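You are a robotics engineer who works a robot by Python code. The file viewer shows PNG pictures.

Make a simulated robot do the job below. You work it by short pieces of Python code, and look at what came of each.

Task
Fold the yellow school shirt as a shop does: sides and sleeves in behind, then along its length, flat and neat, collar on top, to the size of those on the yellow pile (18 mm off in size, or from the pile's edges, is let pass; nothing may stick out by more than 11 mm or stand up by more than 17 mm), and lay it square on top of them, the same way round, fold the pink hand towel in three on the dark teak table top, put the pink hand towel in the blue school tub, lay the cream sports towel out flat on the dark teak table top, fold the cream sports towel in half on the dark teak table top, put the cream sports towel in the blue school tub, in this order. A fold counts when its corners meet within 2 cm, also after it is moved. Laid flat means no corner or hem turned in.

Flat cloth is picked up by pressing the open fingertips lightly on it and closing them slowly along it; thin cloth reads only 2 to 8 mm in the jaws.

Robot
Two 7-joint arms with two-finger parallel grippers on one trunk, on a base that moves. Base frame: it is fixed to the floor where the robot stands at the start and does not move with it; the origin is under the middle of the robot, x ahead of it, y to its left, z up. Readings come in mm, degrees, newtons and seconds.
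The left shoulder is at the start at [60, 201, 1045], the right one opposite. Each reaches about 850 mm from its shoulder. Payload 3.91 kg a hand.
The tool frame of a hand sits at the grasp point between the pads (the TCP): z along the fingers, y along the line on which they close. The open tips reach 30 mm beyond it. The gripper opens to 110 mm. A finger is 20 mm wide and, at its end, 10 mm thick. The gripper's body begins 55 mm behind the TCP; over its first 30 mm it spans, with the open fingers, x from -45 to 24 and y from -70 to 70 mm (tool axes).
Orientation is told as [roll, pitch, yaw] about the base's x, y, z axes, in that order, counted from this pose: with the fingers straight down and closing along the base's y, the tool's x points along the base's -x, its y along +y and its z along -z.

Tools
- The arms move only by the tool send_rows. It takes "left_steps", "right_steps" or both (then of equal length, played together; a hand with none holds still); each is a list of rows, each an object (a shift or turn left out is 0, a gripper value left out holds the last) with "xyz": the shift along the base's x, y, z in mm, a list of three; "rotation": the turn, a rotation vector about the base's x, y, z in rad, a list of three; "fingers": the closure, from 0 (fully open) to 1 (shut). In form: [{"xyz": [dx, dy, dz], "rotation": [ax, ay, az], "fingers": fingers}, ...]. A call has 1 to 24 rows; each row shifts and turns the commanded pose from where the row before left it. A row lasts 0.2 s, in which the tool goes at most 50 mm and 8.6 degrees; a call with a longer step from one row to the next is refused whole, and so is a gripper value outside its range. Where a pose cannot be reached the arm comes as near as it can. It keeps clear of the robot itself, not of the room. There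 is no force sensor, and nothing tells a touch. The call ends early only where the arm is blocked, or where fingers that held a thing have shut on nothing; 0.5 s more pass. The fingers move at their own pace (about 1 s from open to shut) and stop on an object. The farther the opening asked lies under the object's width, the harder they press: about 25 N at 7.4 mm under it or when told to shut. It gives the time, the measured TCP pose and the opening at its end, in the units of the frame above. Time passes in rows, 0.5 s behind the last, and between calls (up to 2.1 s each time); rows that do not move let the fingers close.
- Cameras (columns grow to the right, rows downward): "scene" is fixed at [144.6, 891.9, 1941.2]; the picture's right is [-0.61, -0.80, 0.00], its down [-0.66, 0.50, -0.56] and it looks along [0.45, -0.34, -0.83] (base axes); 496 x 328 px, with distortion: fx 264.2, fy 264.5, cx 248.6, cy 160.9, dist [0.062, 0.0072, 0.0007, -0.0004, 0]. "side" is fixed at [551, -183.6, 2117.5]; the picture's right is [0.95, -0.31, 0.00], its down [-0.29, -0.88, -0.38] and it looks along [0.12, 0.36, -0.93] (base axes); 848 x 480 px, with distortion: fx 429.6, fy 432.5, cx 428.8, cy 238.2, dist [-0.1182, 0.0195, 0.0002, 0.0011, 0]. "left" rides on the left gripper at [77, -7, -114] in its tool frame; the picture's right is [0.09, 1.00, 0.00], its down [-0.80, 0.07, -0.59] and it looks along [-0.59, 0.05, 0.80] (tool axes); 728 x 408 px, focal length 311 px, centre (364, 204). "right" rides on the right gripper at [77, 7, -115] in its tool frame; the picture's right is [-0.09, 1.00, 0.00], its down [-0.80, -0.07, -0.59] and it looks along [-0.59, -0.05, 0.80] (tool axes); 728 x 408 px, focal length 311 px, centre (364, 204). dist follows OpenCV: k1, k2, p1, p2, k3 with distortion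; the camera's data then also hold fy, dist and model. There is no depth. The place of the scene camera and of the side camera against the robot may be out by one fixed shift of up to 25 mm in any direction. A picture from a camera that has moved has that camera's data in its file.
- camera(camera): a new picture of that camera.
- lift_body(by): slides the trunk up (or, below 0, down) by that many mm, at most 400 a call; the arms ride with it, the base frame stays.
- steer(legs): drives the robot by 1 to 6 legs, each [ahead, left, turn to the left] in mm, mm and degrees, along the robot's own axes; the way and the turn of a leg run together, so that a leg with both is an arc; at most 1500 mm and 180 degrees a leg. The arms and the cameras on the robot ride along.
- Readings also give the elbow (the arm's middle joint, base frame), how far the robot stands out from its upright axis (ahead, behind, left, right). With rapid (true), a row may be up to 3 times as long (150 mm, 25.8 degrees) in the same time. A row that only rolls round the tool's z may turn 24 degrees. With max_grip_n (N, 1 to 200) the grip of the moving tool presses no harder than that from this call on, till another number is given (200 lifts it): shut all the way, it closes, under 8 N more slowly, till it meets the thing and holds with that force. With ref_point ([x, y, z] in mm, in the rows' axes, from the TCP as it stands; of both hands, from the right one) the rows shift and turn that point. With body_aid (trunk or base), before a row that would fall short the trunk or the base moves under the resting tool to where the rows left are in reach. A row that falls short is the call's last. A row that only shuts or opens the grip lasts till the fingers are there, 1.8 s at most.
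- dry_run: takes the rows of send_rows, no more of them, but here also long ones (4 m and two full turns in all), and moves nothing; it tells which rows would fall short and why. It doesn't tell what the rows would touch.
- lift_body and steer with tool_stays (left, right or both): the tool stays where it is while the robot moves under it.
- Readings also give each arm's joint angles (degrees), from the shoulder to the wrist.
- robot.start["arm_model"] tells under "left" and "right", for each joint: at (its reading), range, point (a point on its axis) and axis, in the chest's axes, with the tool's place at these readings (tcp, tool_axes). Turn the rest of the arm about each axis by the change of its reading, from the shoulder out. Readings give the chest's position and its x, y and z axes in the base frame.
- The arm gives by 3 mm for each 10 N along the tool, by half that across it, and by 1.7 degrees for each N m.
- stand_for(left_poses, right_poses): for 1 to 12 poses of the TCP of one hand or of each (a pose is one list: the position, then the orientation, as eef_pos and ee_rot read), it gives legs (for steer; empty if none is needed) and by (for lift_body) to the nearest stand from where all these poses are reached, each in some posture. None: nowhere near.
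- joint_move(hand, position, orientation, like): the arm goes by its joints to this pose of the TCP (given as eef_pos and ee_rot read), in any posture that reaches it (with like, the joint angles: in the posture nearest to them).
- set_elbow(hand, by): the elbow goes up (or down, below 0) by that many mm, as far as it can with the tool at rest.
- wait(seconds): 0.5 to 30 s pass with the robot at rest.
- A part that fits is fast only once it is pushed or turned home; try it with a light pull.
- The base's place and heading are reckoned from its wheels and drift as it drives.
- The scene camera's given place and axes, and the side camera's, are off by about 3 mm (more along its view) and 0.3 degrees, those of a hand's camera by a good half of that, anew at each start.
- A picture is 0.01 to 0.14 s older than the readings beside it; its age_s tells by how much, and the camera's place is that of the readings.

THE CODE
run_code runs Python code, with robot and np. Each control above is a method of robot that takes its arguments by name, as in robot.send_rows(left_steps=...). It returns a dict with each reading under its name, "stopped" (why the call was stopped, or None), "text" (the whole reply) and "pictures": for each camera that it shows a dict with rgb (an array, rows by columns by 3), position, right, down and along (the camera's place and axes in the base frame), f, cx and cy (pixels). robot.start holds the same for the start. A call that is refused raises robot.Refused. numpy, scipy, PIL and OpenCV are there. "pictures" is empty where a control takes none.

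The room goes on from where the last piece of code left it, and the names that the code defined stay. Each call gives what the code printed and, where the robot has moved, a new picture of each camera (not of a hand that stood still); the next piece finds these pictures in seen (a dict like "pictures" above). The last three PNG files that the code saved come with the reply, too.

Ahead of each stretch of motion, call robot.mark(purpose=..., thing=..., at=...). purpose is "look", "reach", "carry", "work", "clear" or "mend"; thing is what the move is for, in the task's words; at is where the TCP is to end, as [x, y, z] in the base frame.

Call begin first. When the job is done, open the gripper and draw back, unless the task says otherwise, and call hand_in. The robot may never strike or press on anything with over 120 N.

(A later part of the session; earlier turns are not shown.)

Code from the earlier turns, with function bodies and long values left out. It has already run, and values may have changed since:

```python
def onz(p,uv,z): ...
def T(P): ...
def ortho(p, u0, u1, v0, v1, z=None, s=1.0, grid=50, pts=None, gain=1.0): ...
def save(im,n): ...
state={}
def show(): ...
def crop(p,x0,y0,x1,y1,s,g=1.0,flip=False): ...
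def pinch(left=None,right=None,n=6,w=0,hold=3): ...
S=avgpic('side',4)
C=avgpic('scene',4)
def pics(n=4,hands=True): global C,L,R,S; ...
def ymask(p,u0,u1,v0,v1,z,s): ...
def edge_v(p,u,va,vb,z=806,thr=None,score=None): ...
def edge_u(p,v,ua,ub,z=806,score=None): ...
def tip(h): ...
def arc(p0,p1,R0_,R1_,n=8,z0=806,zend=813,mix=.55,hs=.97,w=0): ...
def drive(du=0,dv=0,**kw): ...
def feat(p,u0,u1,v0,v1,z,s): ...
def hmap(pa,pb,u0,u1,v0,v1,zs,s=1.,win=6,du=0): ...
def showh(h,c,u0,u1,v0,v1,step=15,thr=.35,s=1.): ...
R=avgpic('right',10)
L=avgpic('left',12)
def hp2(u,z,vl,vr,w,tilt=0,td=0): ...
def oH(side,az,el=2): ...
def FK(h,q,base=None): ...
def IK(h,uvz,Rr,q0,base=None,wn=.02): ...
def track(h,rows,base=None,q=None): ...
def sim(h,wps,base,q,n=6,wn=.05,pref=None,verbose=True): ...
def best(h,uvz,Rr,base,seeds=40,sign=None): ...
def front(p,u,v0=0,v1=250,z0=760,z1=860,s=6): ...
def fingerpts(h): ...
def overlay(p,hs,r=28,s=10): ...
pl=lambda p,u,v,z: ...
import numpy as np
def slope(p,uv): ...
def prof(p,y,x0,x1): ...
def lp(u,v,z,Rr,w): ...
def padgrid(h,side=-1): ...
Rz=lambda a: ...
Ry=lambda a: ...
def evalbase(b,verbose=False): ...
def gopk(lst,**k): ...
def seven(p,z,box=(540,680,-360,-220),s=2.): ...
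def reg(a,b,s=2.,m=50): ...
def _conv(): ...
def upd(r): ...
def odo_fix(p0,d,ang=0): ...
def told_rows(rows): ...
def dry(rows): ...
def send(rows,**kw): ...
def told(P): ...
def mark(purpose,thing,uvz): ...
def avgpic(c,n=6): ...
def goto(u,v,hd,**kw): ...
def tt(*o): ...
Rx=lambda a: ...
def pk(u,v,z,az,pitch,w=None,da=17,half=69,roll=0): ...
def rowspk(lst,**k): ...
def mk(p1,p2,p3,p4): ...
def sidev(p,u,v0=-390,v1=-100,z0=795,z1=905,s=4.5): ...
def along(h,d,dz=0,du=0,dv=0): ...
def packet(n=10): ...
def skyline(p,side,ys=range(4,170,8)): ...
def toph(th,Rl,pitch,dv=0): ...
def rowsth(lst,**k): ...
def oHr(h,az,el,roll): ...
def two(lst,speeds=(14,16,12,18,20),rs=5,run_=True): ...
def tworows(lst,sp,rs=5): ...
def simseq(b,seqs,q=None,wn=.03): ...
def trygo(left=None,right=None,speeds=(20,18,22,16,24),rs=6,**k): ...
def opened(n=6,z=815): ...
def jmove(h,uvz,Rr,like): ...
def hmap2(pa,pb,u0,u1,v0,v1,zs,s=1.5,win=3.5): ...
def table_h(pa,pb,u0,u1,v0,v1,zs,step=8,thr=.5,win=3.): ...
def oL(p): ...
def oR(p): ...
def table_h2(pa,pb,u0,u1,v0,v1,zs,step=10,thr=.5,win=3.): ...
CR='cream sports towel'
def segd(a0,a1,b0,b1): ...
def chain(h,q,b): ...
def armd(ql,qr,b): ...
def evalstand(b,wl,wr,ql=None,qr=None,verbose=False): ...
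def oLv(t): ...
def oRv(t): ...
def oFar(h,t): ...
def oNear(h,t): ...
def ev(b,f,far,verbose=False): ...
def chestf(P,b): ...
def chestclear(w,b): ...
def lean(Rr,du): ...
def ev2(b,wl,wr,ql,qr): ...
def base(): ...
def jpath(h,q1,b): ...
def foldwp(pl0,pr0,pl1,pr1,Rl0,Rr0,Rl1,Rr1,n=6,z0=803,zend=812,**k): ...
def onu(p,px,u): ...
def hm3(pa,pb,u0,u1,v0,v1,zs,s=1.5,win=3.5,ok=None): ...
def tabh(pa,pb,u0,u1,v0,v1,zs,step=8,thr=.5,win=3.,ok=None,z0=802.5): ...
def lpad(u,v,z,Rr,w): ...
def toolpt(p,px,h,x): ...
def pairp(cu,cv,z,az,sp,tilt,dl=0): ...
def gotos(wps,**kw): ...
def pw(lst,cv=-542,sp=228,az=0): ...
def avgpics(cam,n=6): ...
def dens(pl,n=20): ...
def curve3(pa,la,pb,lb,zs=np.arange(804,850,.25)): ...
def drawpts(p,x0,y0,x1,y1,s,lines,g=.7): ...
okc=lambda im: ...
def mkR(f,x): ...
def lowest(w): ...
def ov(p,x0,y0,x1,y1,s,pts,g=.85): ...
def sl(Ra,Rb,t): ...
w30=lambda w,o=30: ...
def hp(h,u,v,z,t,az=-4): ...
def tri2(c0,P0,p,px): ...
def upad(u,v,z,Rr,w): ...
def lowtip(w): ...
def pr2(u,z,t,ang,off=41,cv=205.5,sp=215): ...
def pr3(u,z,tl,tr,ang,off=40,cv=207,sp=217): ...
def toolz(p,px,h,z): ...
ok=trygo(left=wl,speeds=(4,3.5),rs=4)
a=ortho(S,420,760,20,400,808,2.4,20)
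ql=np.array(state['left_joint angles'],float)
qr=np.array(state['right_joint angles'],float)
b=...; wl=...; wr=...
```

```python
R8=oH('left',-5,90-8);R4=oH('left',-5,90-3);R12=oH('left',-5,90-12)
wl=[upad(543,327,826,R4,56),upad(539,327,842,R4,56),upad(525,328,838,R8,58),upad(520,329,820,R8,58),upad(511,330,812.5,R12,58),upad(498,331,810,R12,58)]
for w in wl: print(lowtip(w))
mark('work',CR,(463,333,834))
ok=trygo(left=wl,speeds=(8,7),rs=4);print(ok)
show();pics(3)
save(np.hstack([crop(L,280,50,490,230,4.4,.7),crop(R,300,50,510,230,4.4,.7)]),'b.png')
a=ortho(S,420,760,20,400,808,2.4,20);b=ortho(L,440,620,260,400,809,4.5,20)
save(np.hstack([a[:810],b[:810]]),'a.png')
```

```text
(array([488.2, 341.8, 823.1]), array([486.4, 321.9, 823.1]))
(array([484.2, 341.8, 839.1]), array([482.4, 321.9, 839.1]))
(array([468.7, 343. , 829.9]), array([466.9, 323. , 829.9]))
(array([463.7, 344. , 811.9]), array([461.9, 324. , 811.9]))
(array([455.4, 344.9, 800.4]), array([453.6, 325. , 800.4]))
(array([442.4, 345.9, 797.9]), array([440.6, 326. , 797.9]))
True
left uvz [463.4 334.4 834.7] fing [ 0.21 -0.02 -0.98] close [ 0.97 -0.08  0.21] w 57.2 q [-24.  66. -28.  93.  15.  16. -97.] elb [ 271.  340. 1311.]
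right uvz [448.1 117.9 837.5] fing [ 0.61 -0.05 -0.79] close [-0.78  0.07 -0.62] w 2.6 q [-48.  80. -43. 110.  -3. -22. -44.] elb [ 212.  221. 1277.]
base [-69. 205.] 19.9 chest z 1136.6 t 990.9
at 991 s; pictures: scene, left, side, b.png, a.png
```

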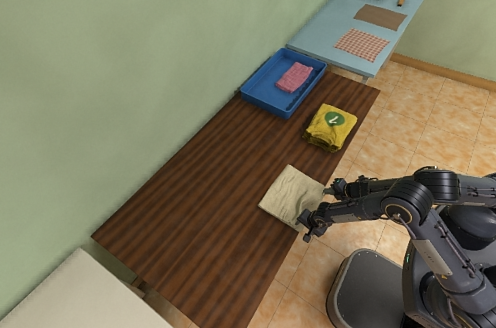

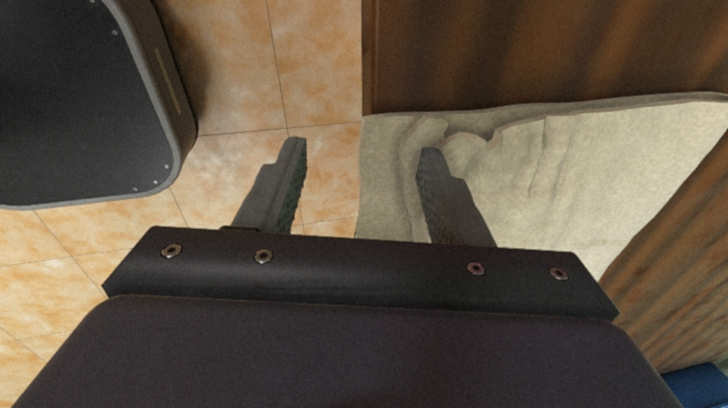

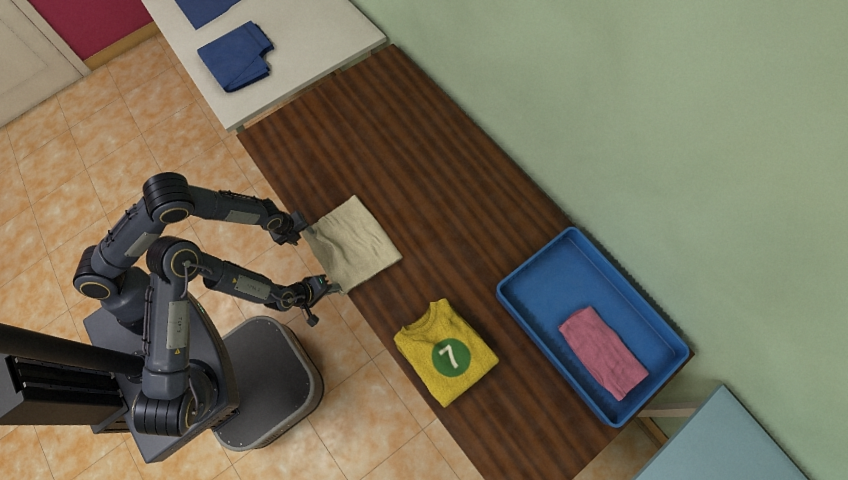

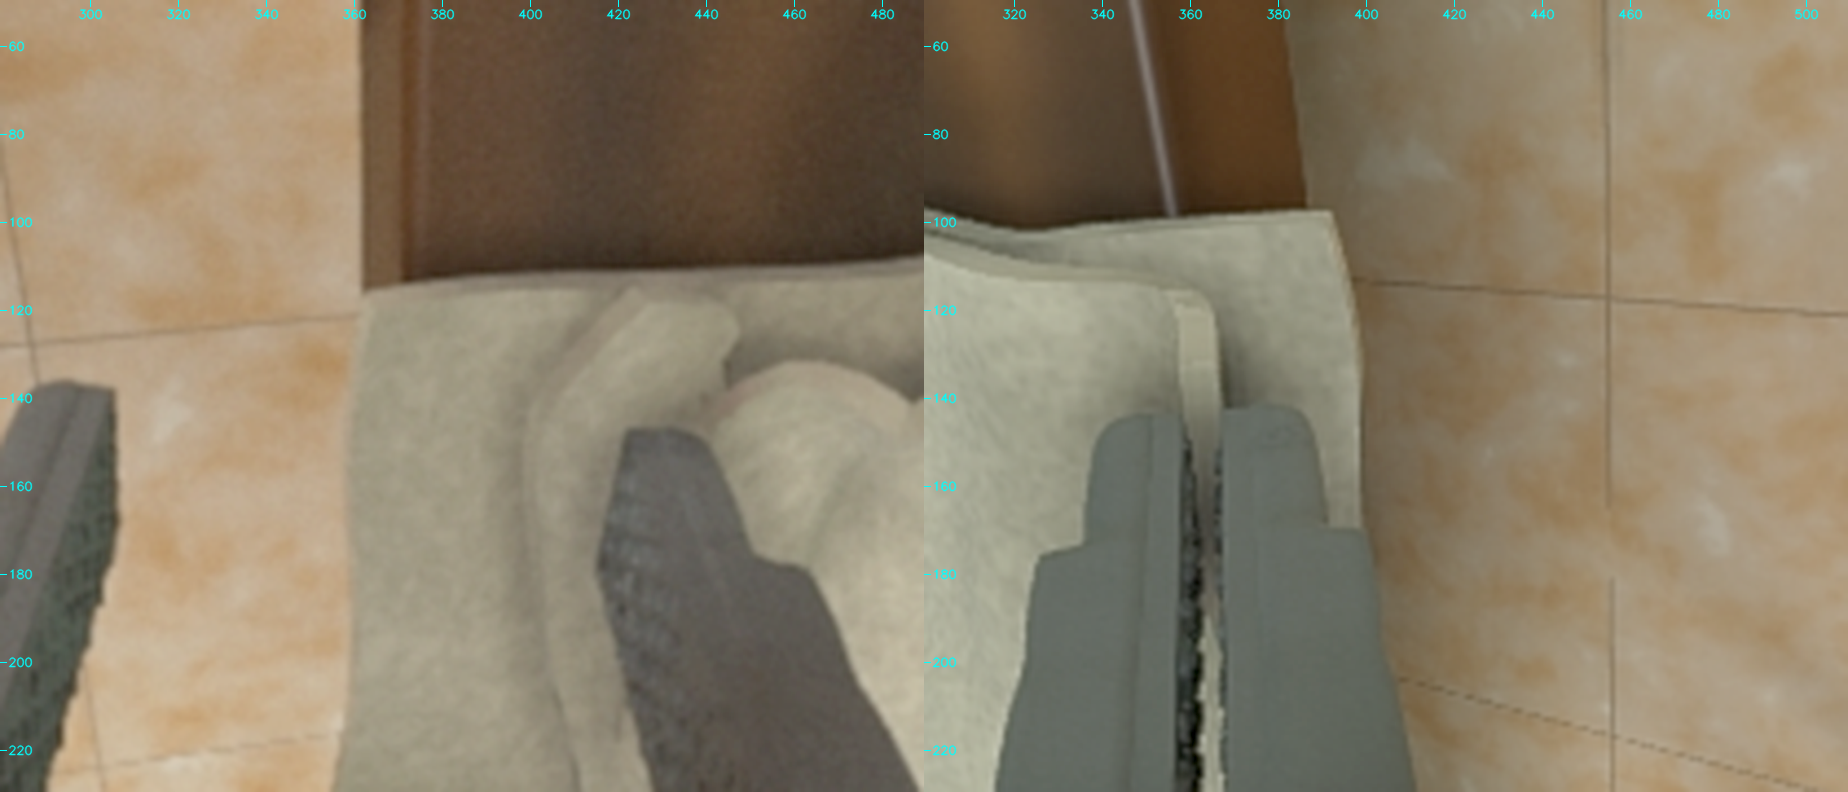

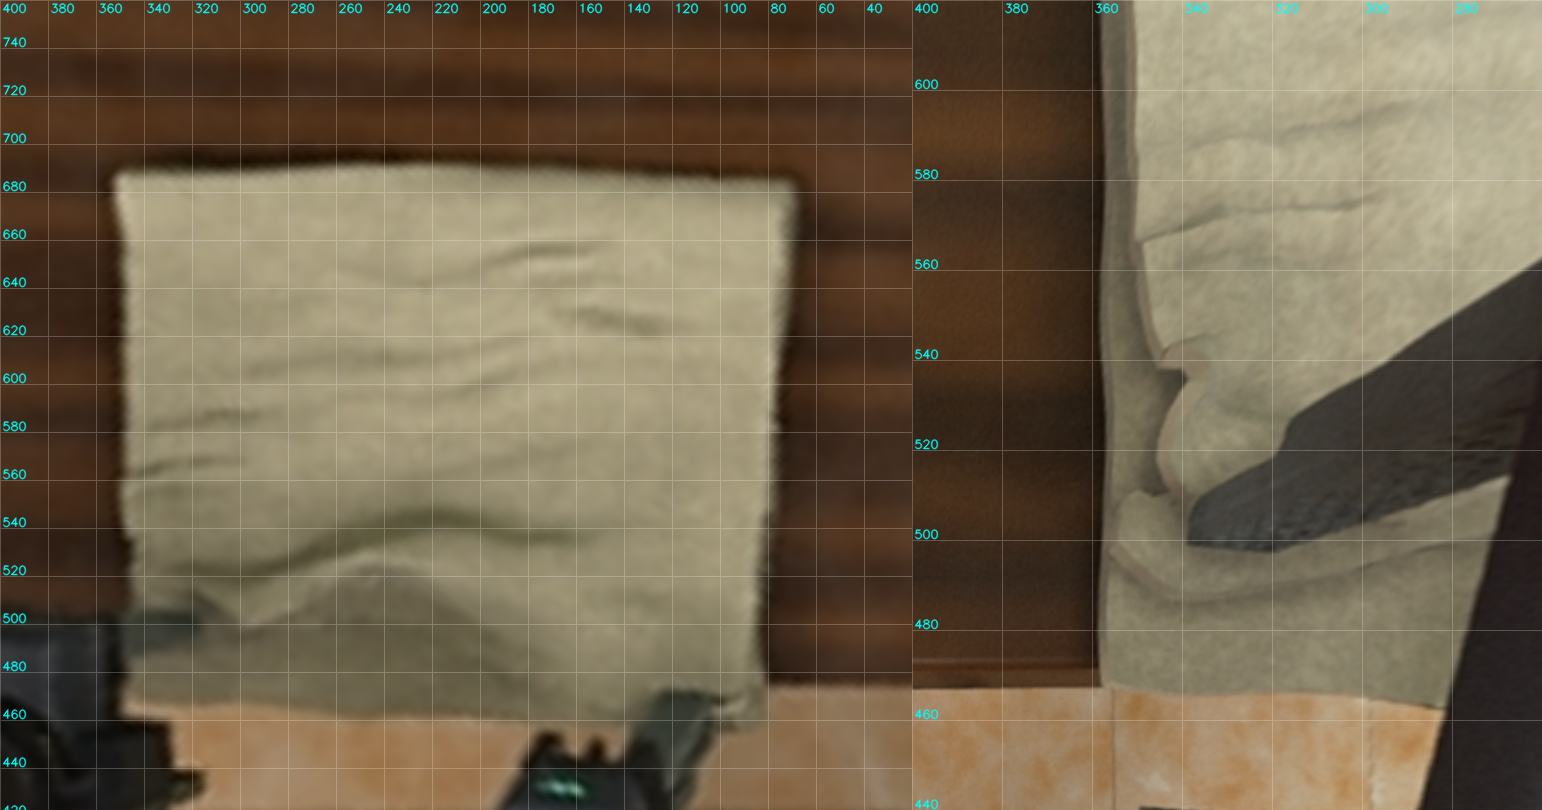

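```python
R3=oH('left',-5,90-3)
wl=[upad(501,331,824,R8,50),upad(511,330,826,R3,38),upad(513,329.5,815,R3,35),upad(513,329.5,806.3,R3,35)]
for w in wl: print(lowtip(w))
mark('mend',CR,(506,330,836))
ok=trygo(left=wl,speeds=(8,7),rs=4);print(ok)
show();pics(2);a=crop(L,280,50,490,230,4.4,.7)
save(a,'b.png')
```

```text
(array([452.5, 345.3, 817. ]), array([450.8, 325.4, 817. ]))
(array([474.1, 343.3, 824. ]), array([472.3, 323.3, 824. ]))
(array([479.1, 342.5, 813.2]), array([477.3, 322.6, 813.2]))
(array([479.1, 342.5, 804.5]), array([477.3, 322.6, 804.5]))
True
left uvz [494.8 331.2 837.9] fing [ 0.06 -0.   -1.  ] close [ 0.99 -0.09  0.06] w 34.3 q [-23.  71. -31.  78.  15.  36. -96.] elb [ 284.  329. 1286.]
right uvz [448.1 117.7 837.4] fing [ 0.61 -0.05 -0.79] close [-0.78  0.07 -0.62] w 2.6 q [-48.  80. -43. 110.  -2. -22. -44.] elb [ 212.  221. 1277.]
base [-69. 205.] 19.9 chest z 1137.9 t 993.3
at 993 s; pictures: scene, left, side, b.png
```

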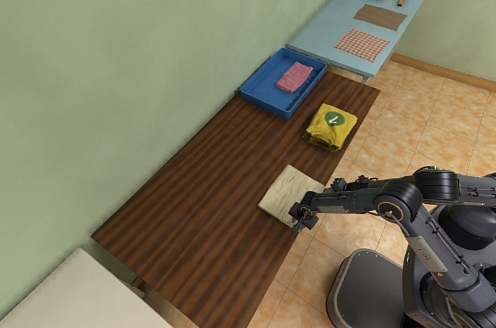

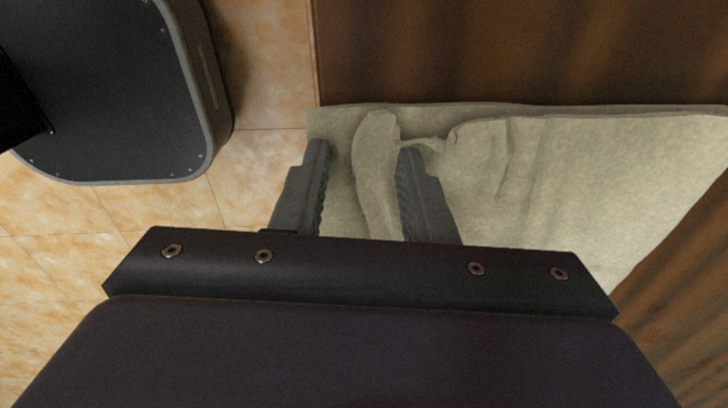

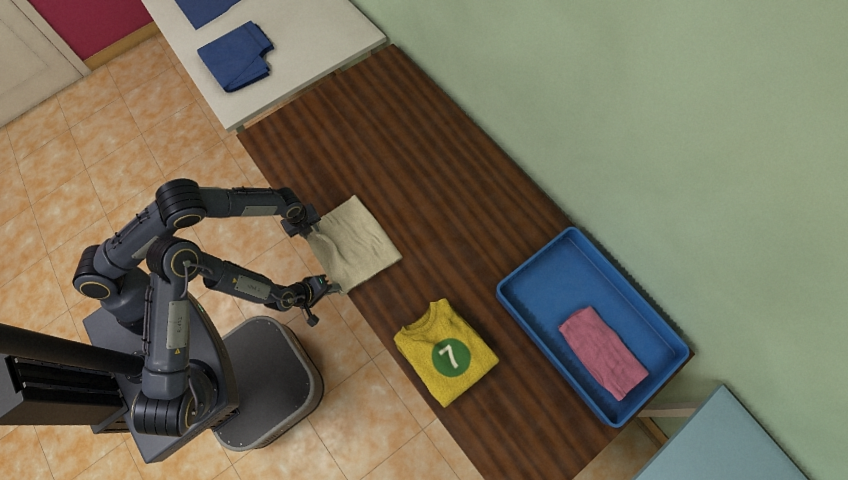

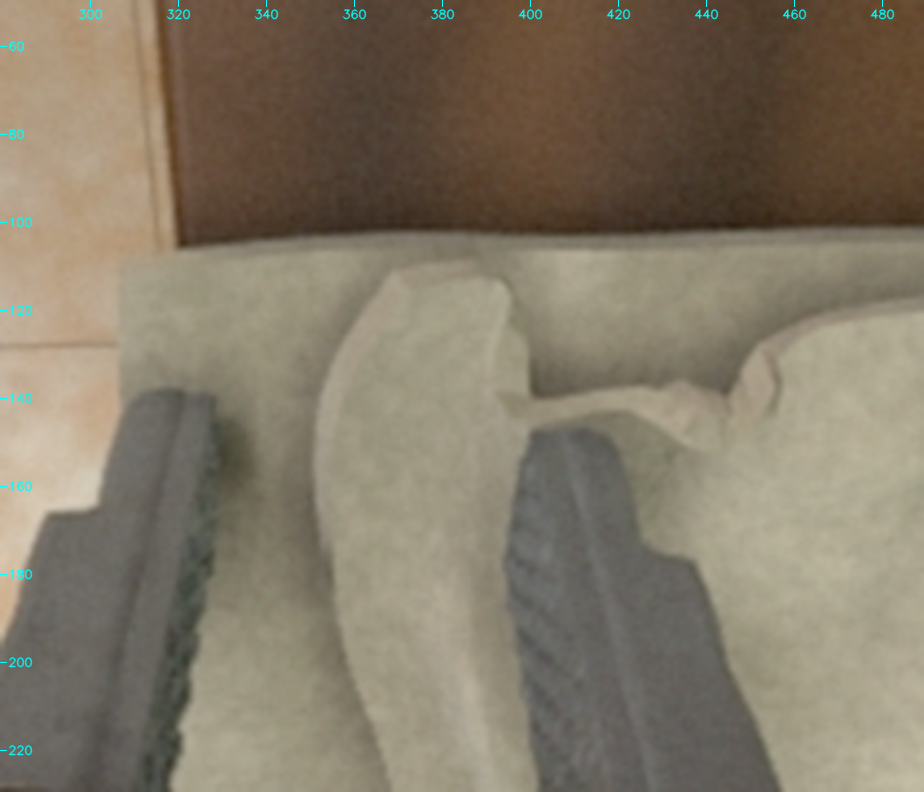

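```python
pinch(left=(11,-1,0.6),n=6)
show();pics(2);a=crop(L,280,50,490,230,4.4,.7)
c=tip('left')
ok=trygo(left=[hp('left',c[0]-3,c[1],824,8,-5),hp('left',492,331,832,18,-5)],speeds=(8,7),rs=4);print(ok)
show();pics(3)
save(np.hstack([a,crop(L,280,50,490,230,4.4,.7)]),'b.png')
a=ortho(S,420,760,20,400,808,2.4,20)
save(a,'a.png')
```

```text
left uvz [504.  330.7 838.1] fing [ 0.05 -0.   -1.  ] close [ 1.   -0.09  0.05] w 4.4 q [-23.  72. -31.  75.  15.  38. -96.] elb [ 287.  329. 1279.]
right uvz [448.  117.7 837.5] fing [ 0.61 -0.05 -0.79] close [-0.78  0.07 -0.62] w 2.6 q [-48.  80. -43. 110.  -2. -22. -44.] elb [ 212.  221. 1277.]
base [-69. 205.] 19.9 chest z 1137.9 t 995.7
True
left uvz [482.6 331.9 861.7] fing [ 0.31 -0.03 -0.95] close [ 0.95 -0.08  0.31] w 4.0 q [-26.  63. -28.  95.  15.  12. -98.] elb [ 262.  342. 1328.]
right uvz [448.1 117.9 837.5] fing [ 0.61 -0.05 -0.79] close [-0.78  0.07 -0.62] w 2.6 q [-48.  80. -43. 110.  -2. -22. -44.] elb [ 212.  221. 1277.]
base [-69. 205.] 19.9 chest z 1137.9 t 997.4
at 997 s; pictures: scene, left, side, b.png, a.png
```

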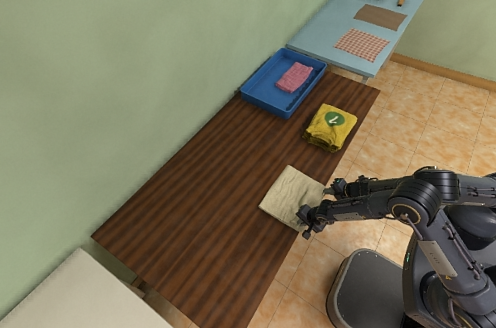

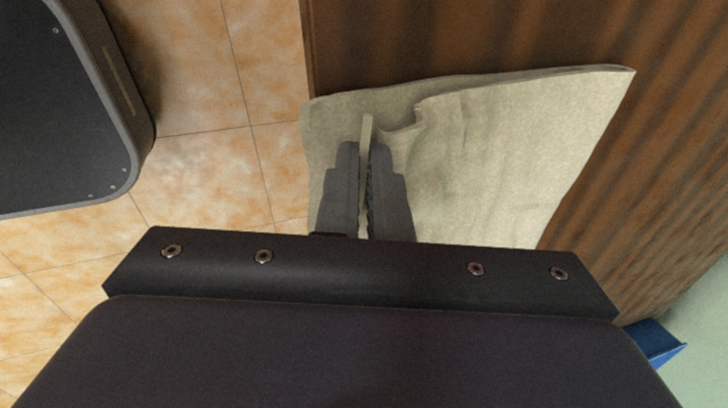

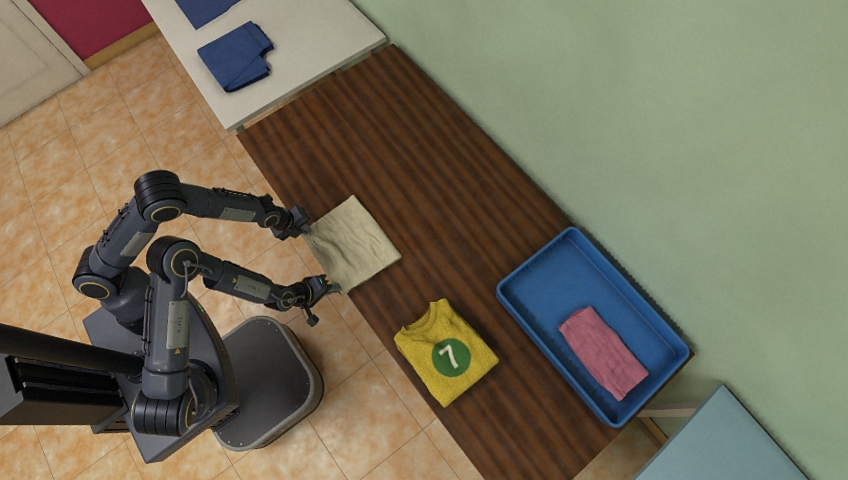

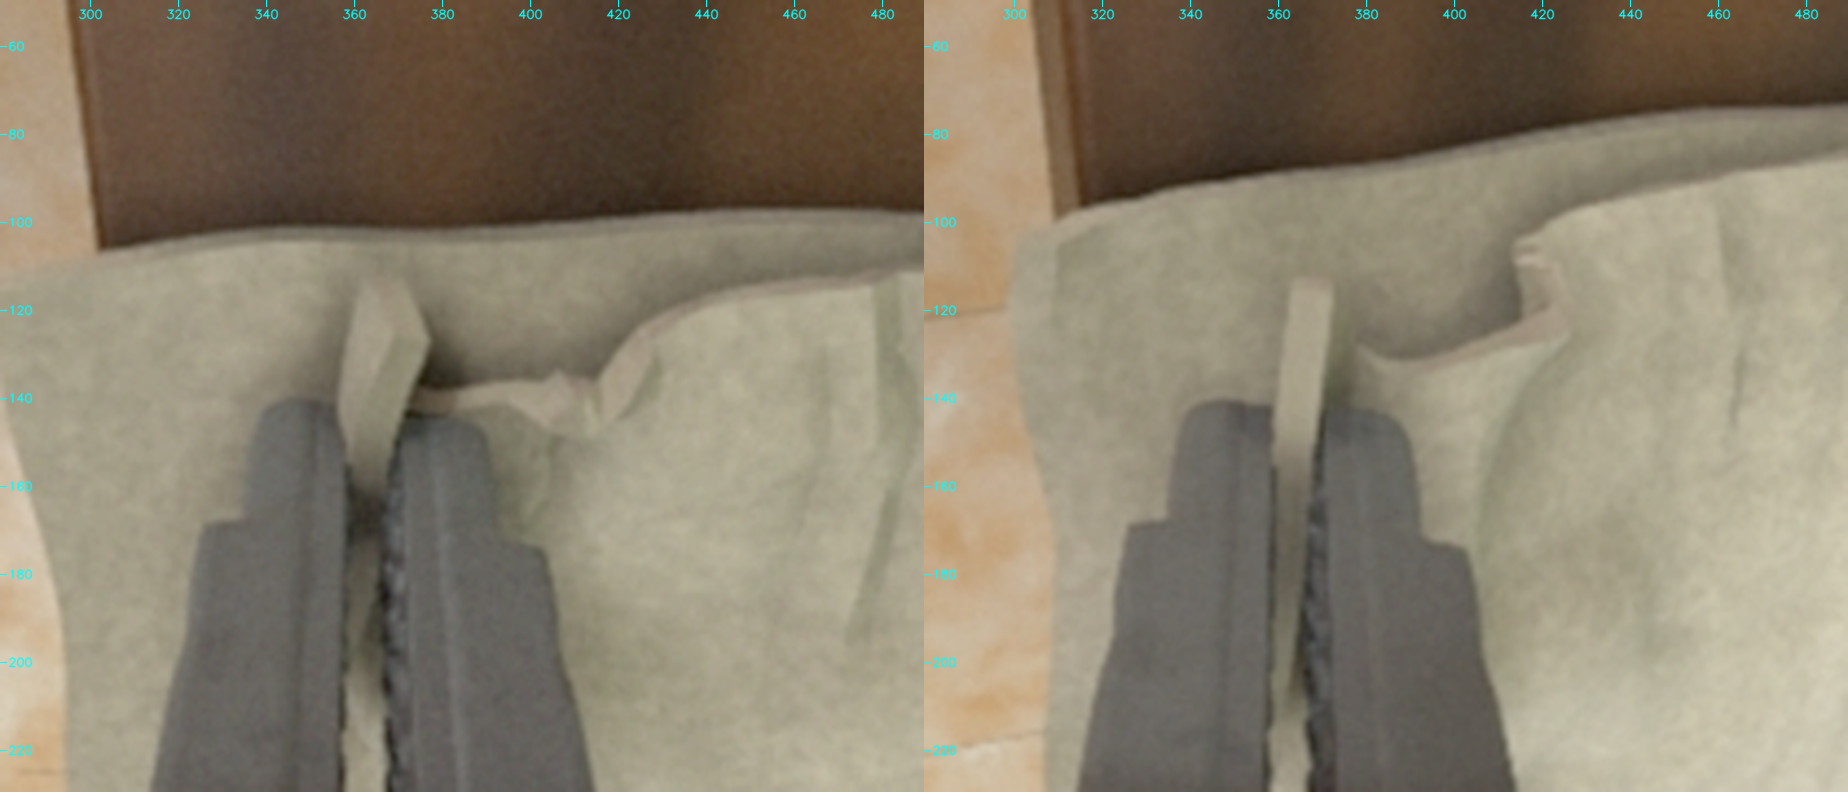

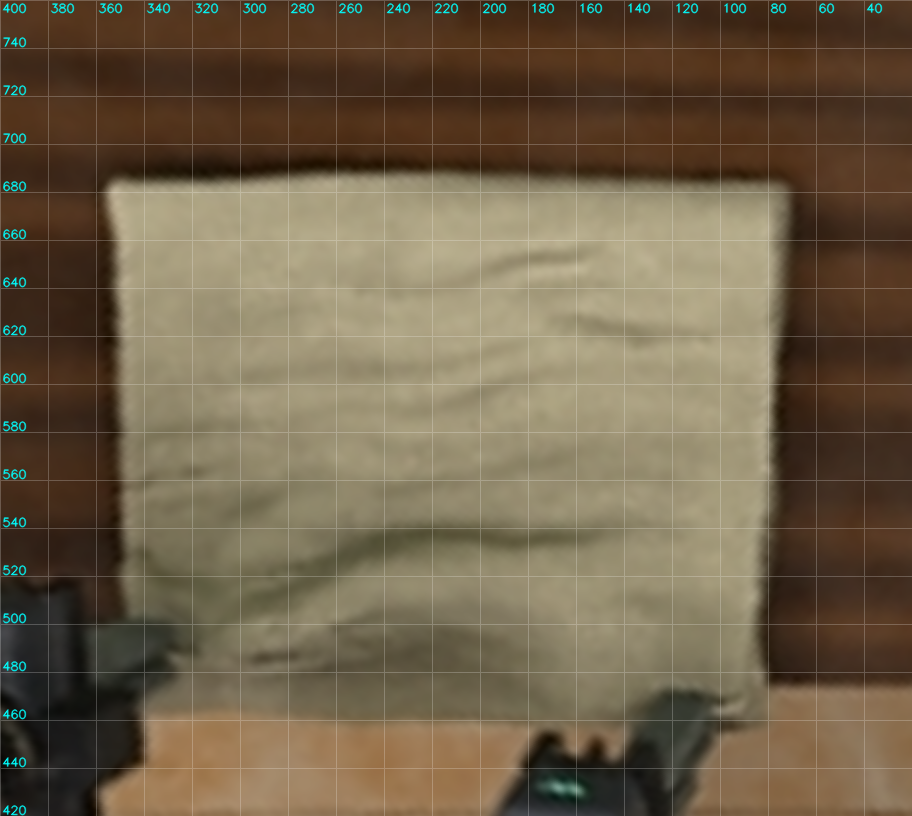

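```python
for x in(20,24,28,32): print(x,toolpt(L,(367,113),'left',x))
print(tt((L,(367,113)),(C,(303,222))) if False else '')
for z in(799,802,805): print(z,[T(onz(L,px,z)).round(1).tolist() for px in((301,103),(299,120),(309,165),(308,220),(340,92),(400,82))])
print(tip('left'),tip('right'))
a=crop(C,285,205,325,245,20,.7);b=crop(S,290,215,330,255,20,.7)
save(np.hstack([a,b]),'a.png')
```

```text
20 [20.  -0.7 40.3]
24 [24.  -1.1 29.3]
28 [28.  -1.6 18.3]
32 [32.  -2.   7.3]

799 [[466.3, 350.6, 799.0], [464.1, 341.2, 799.0], [466.7, 311.7, 799.0], [461.5, 267.9, 799.0], [488.2, 354.5, 799.0], [523.9, 356.8, 799.0]]
802 [[465.9, 351.7, 802.0], [463.8, 342.5, 802.0], [466.3, 313.4, 802.0], [461.2, 270.4, 802.0], [487.5, 355.5, 802.0], [522.5, 357.8, 802.0]]
805 [[465.6, 352.8, 805.0], [463.5, 343.7, 805.0], [466.0, 315.2, 805.0], [461.0, 273.0, 805.0], [486.8, 356.5, 805.0], [521.2, 358.8, 805.0]]
[492.   330.99 832.  ] [467.   116.49 813.  ]
at 997 s; pictures: a.png
```

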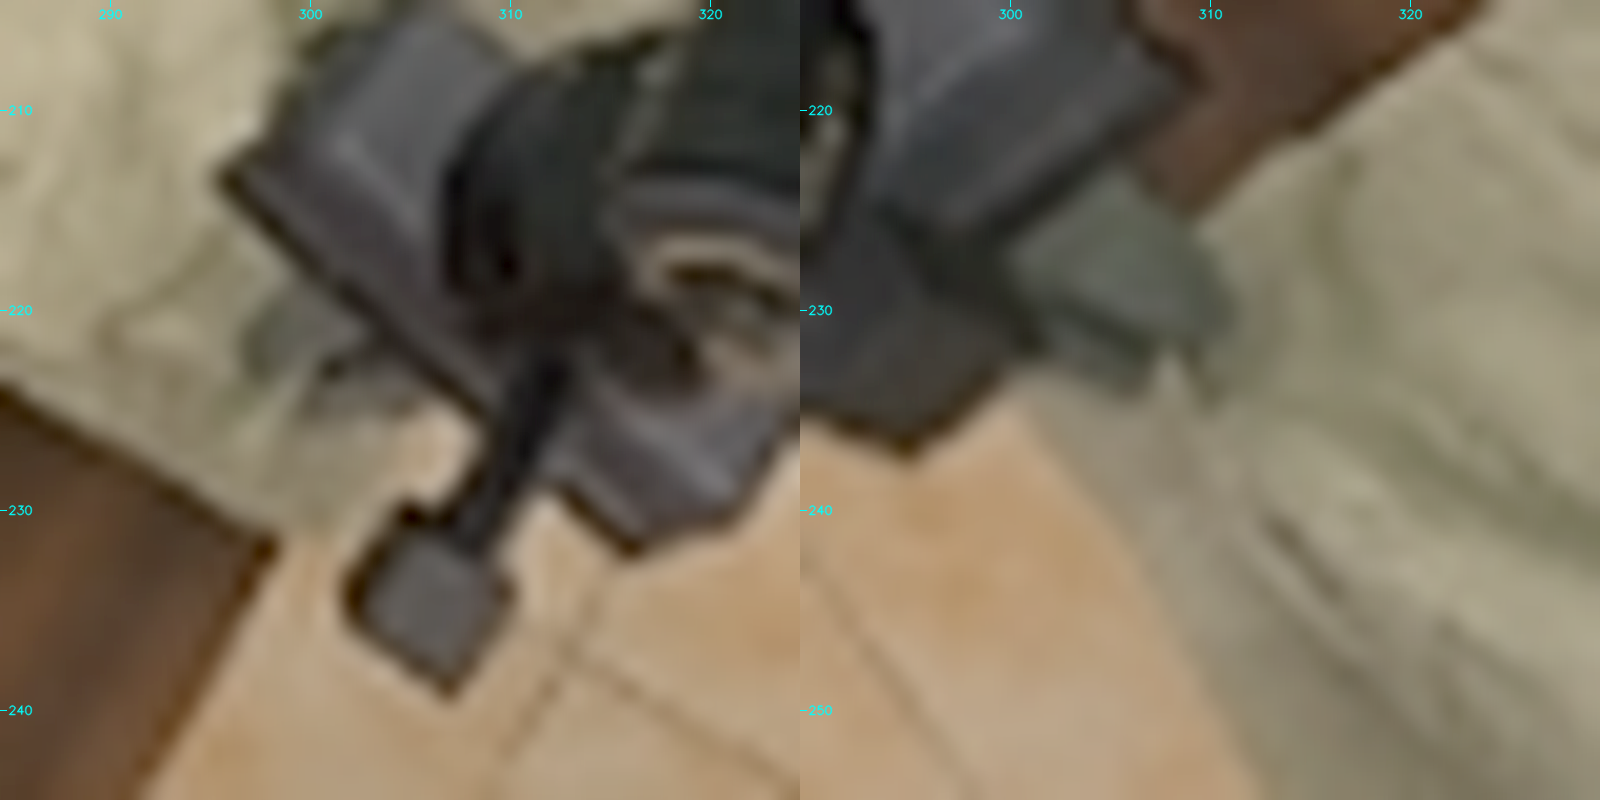

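```python
mark('work',CR,(467,329,841))
ok=trygo(left=[hp('left',484,329.5,824,24,-4),hp('left',480,328,814.5,28,-3)],speeds=(6,5),rs=4);print(ok)
show();pics(3)
save(np.hstack([crop(L,280,50,490,230,4.4,.7),crop(R,300,50,510,230,4.4,.7)]),'b.png')
a=ortho(S,420,760,20,400,808,2.4,20)
save(a,'a.png')
```

```text
True
left uvz [465.4 329.2 841.7] fing [ 0.47 -0.02 -0.88] close [ 0.88 -0.05  0.47] w 3.8 q [-24.  64. -24. 104.  16.  -9. -97.] elb [ 268.  344. 1320.]
right uvz [448.1 117.8 837.5] fing [ 0.61 -0.05 -0.79] close [-0.78  0.07 -0.62] w 2.6 q [-48.  80. -43. 110.  -2. -22. -44.] elb [ 212.  221. 1277.]
base [-69. 205.] 19.9 chest z 1137.9 t 999.0
at 999 s; pictures: scene, left, side, b.png, a.png
```

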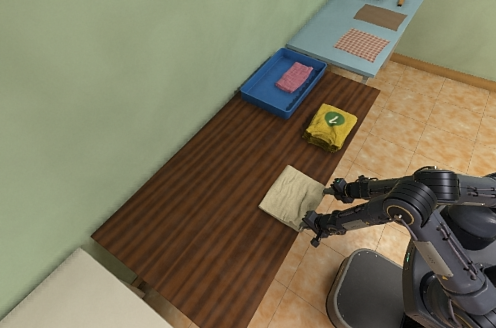

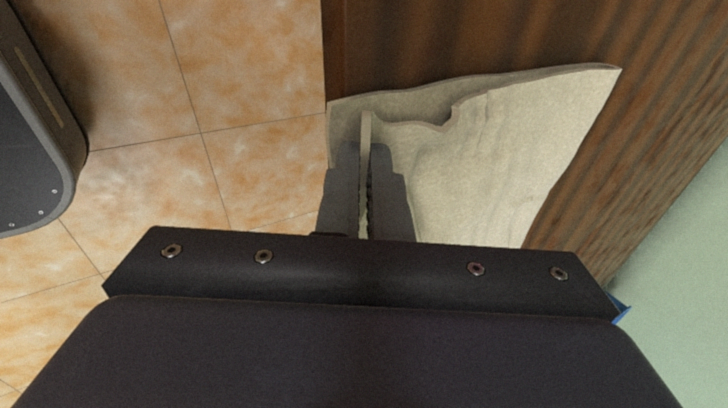

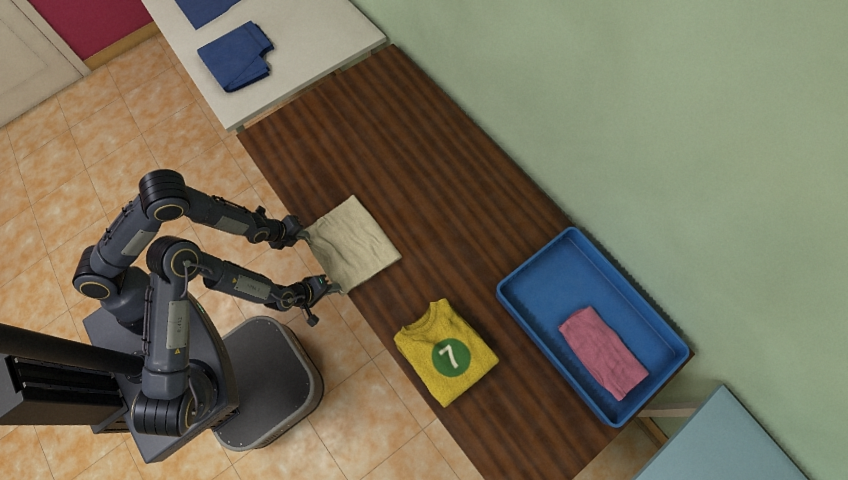

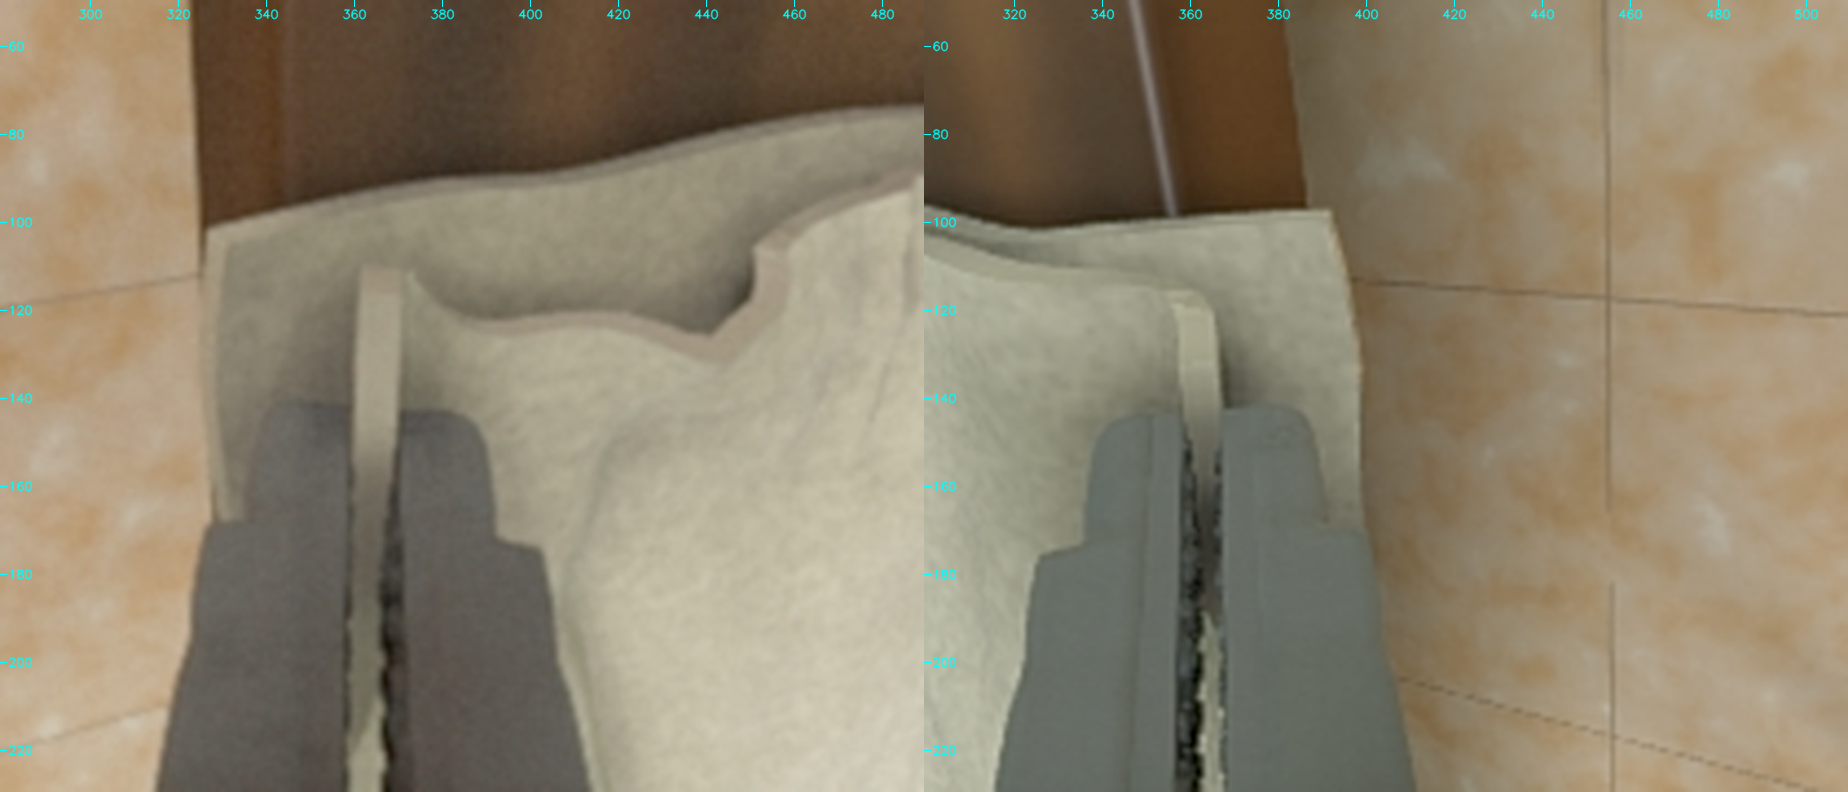

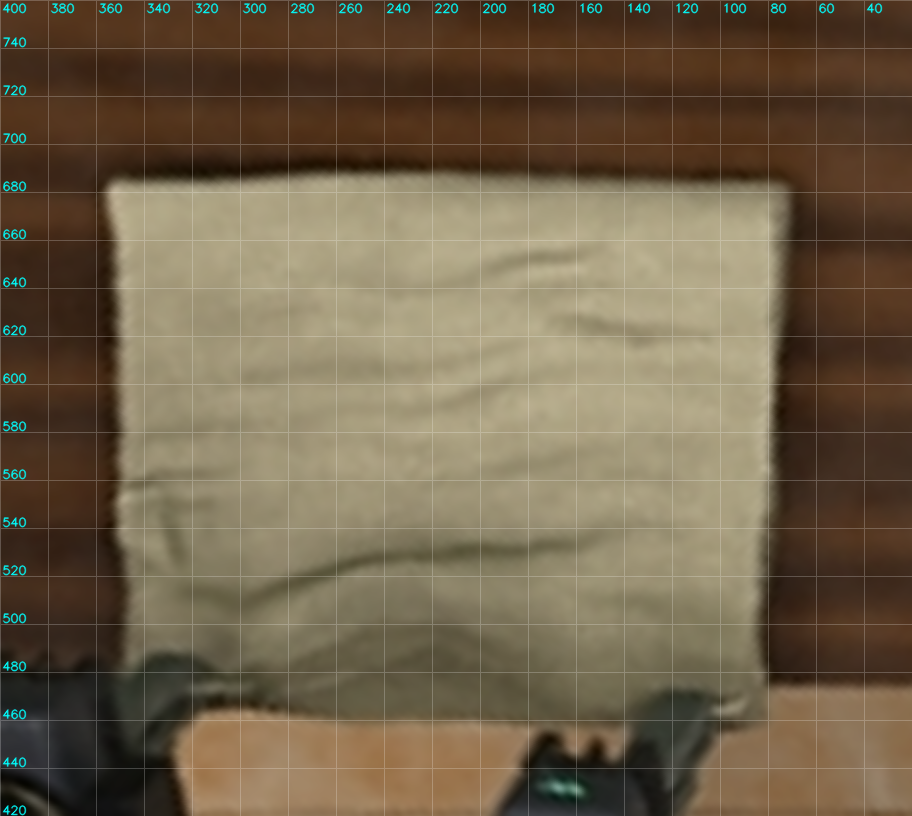

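```python
Rl=oH('left',-3,90-28);Rr=oH('right',-1,90-30)
mark('clear',CR,(450,222,840))
wl=[upad(481,328,816.5,Rl,20),upad(480,328,822,Rl,40),upad(478,327,834,Rl,46)]
wr=[upad(468.5,116.5,815.5,oH('right',-5,90-37),20),upad(468,116.5,821,oH('right',-3,90-34),40),upad(470,117,834,Rr,46)]
ok=trygo(left=wl,right=wr,speeds=(5,6),rs=4);print(ok)
show();pics(4)
save(np.hstack([crop(L,310,50,520,230,4.4,.7),crop(R,230,50,440,230,4.4,.7)]),'b.png')
a=ortho(S,420,760,20,400,808,2.4,20);b=ortho(C,420,760,20,400,808,2.4,20)
save(np.hstack([a,b]),'a.png')
```

```text
True
left uvz [443.1 328.9 850.3] fing [ 0.46 -0.03 -0.89] close [ 0.88 -0.05  0.46] w 44.7 q [-25.  62. -24. 109.  15. -12. -97.] elb [ 260.  348. 1333.]
right uvz [435.1 117.5 848.9] fing [ 0.5  -0.01 -0.87] close [-0.87  0.01 -0.5 ] w 44.7 q [-42.  71. -38. 110. -14. -14. -47.] elb [ 227.  171. 1317.]
base [-69. 205.] 19.9 chest z 1137.9 t 1001.0
at 1001 s; pictures: scene, right, left, side, b.png, a.png
```

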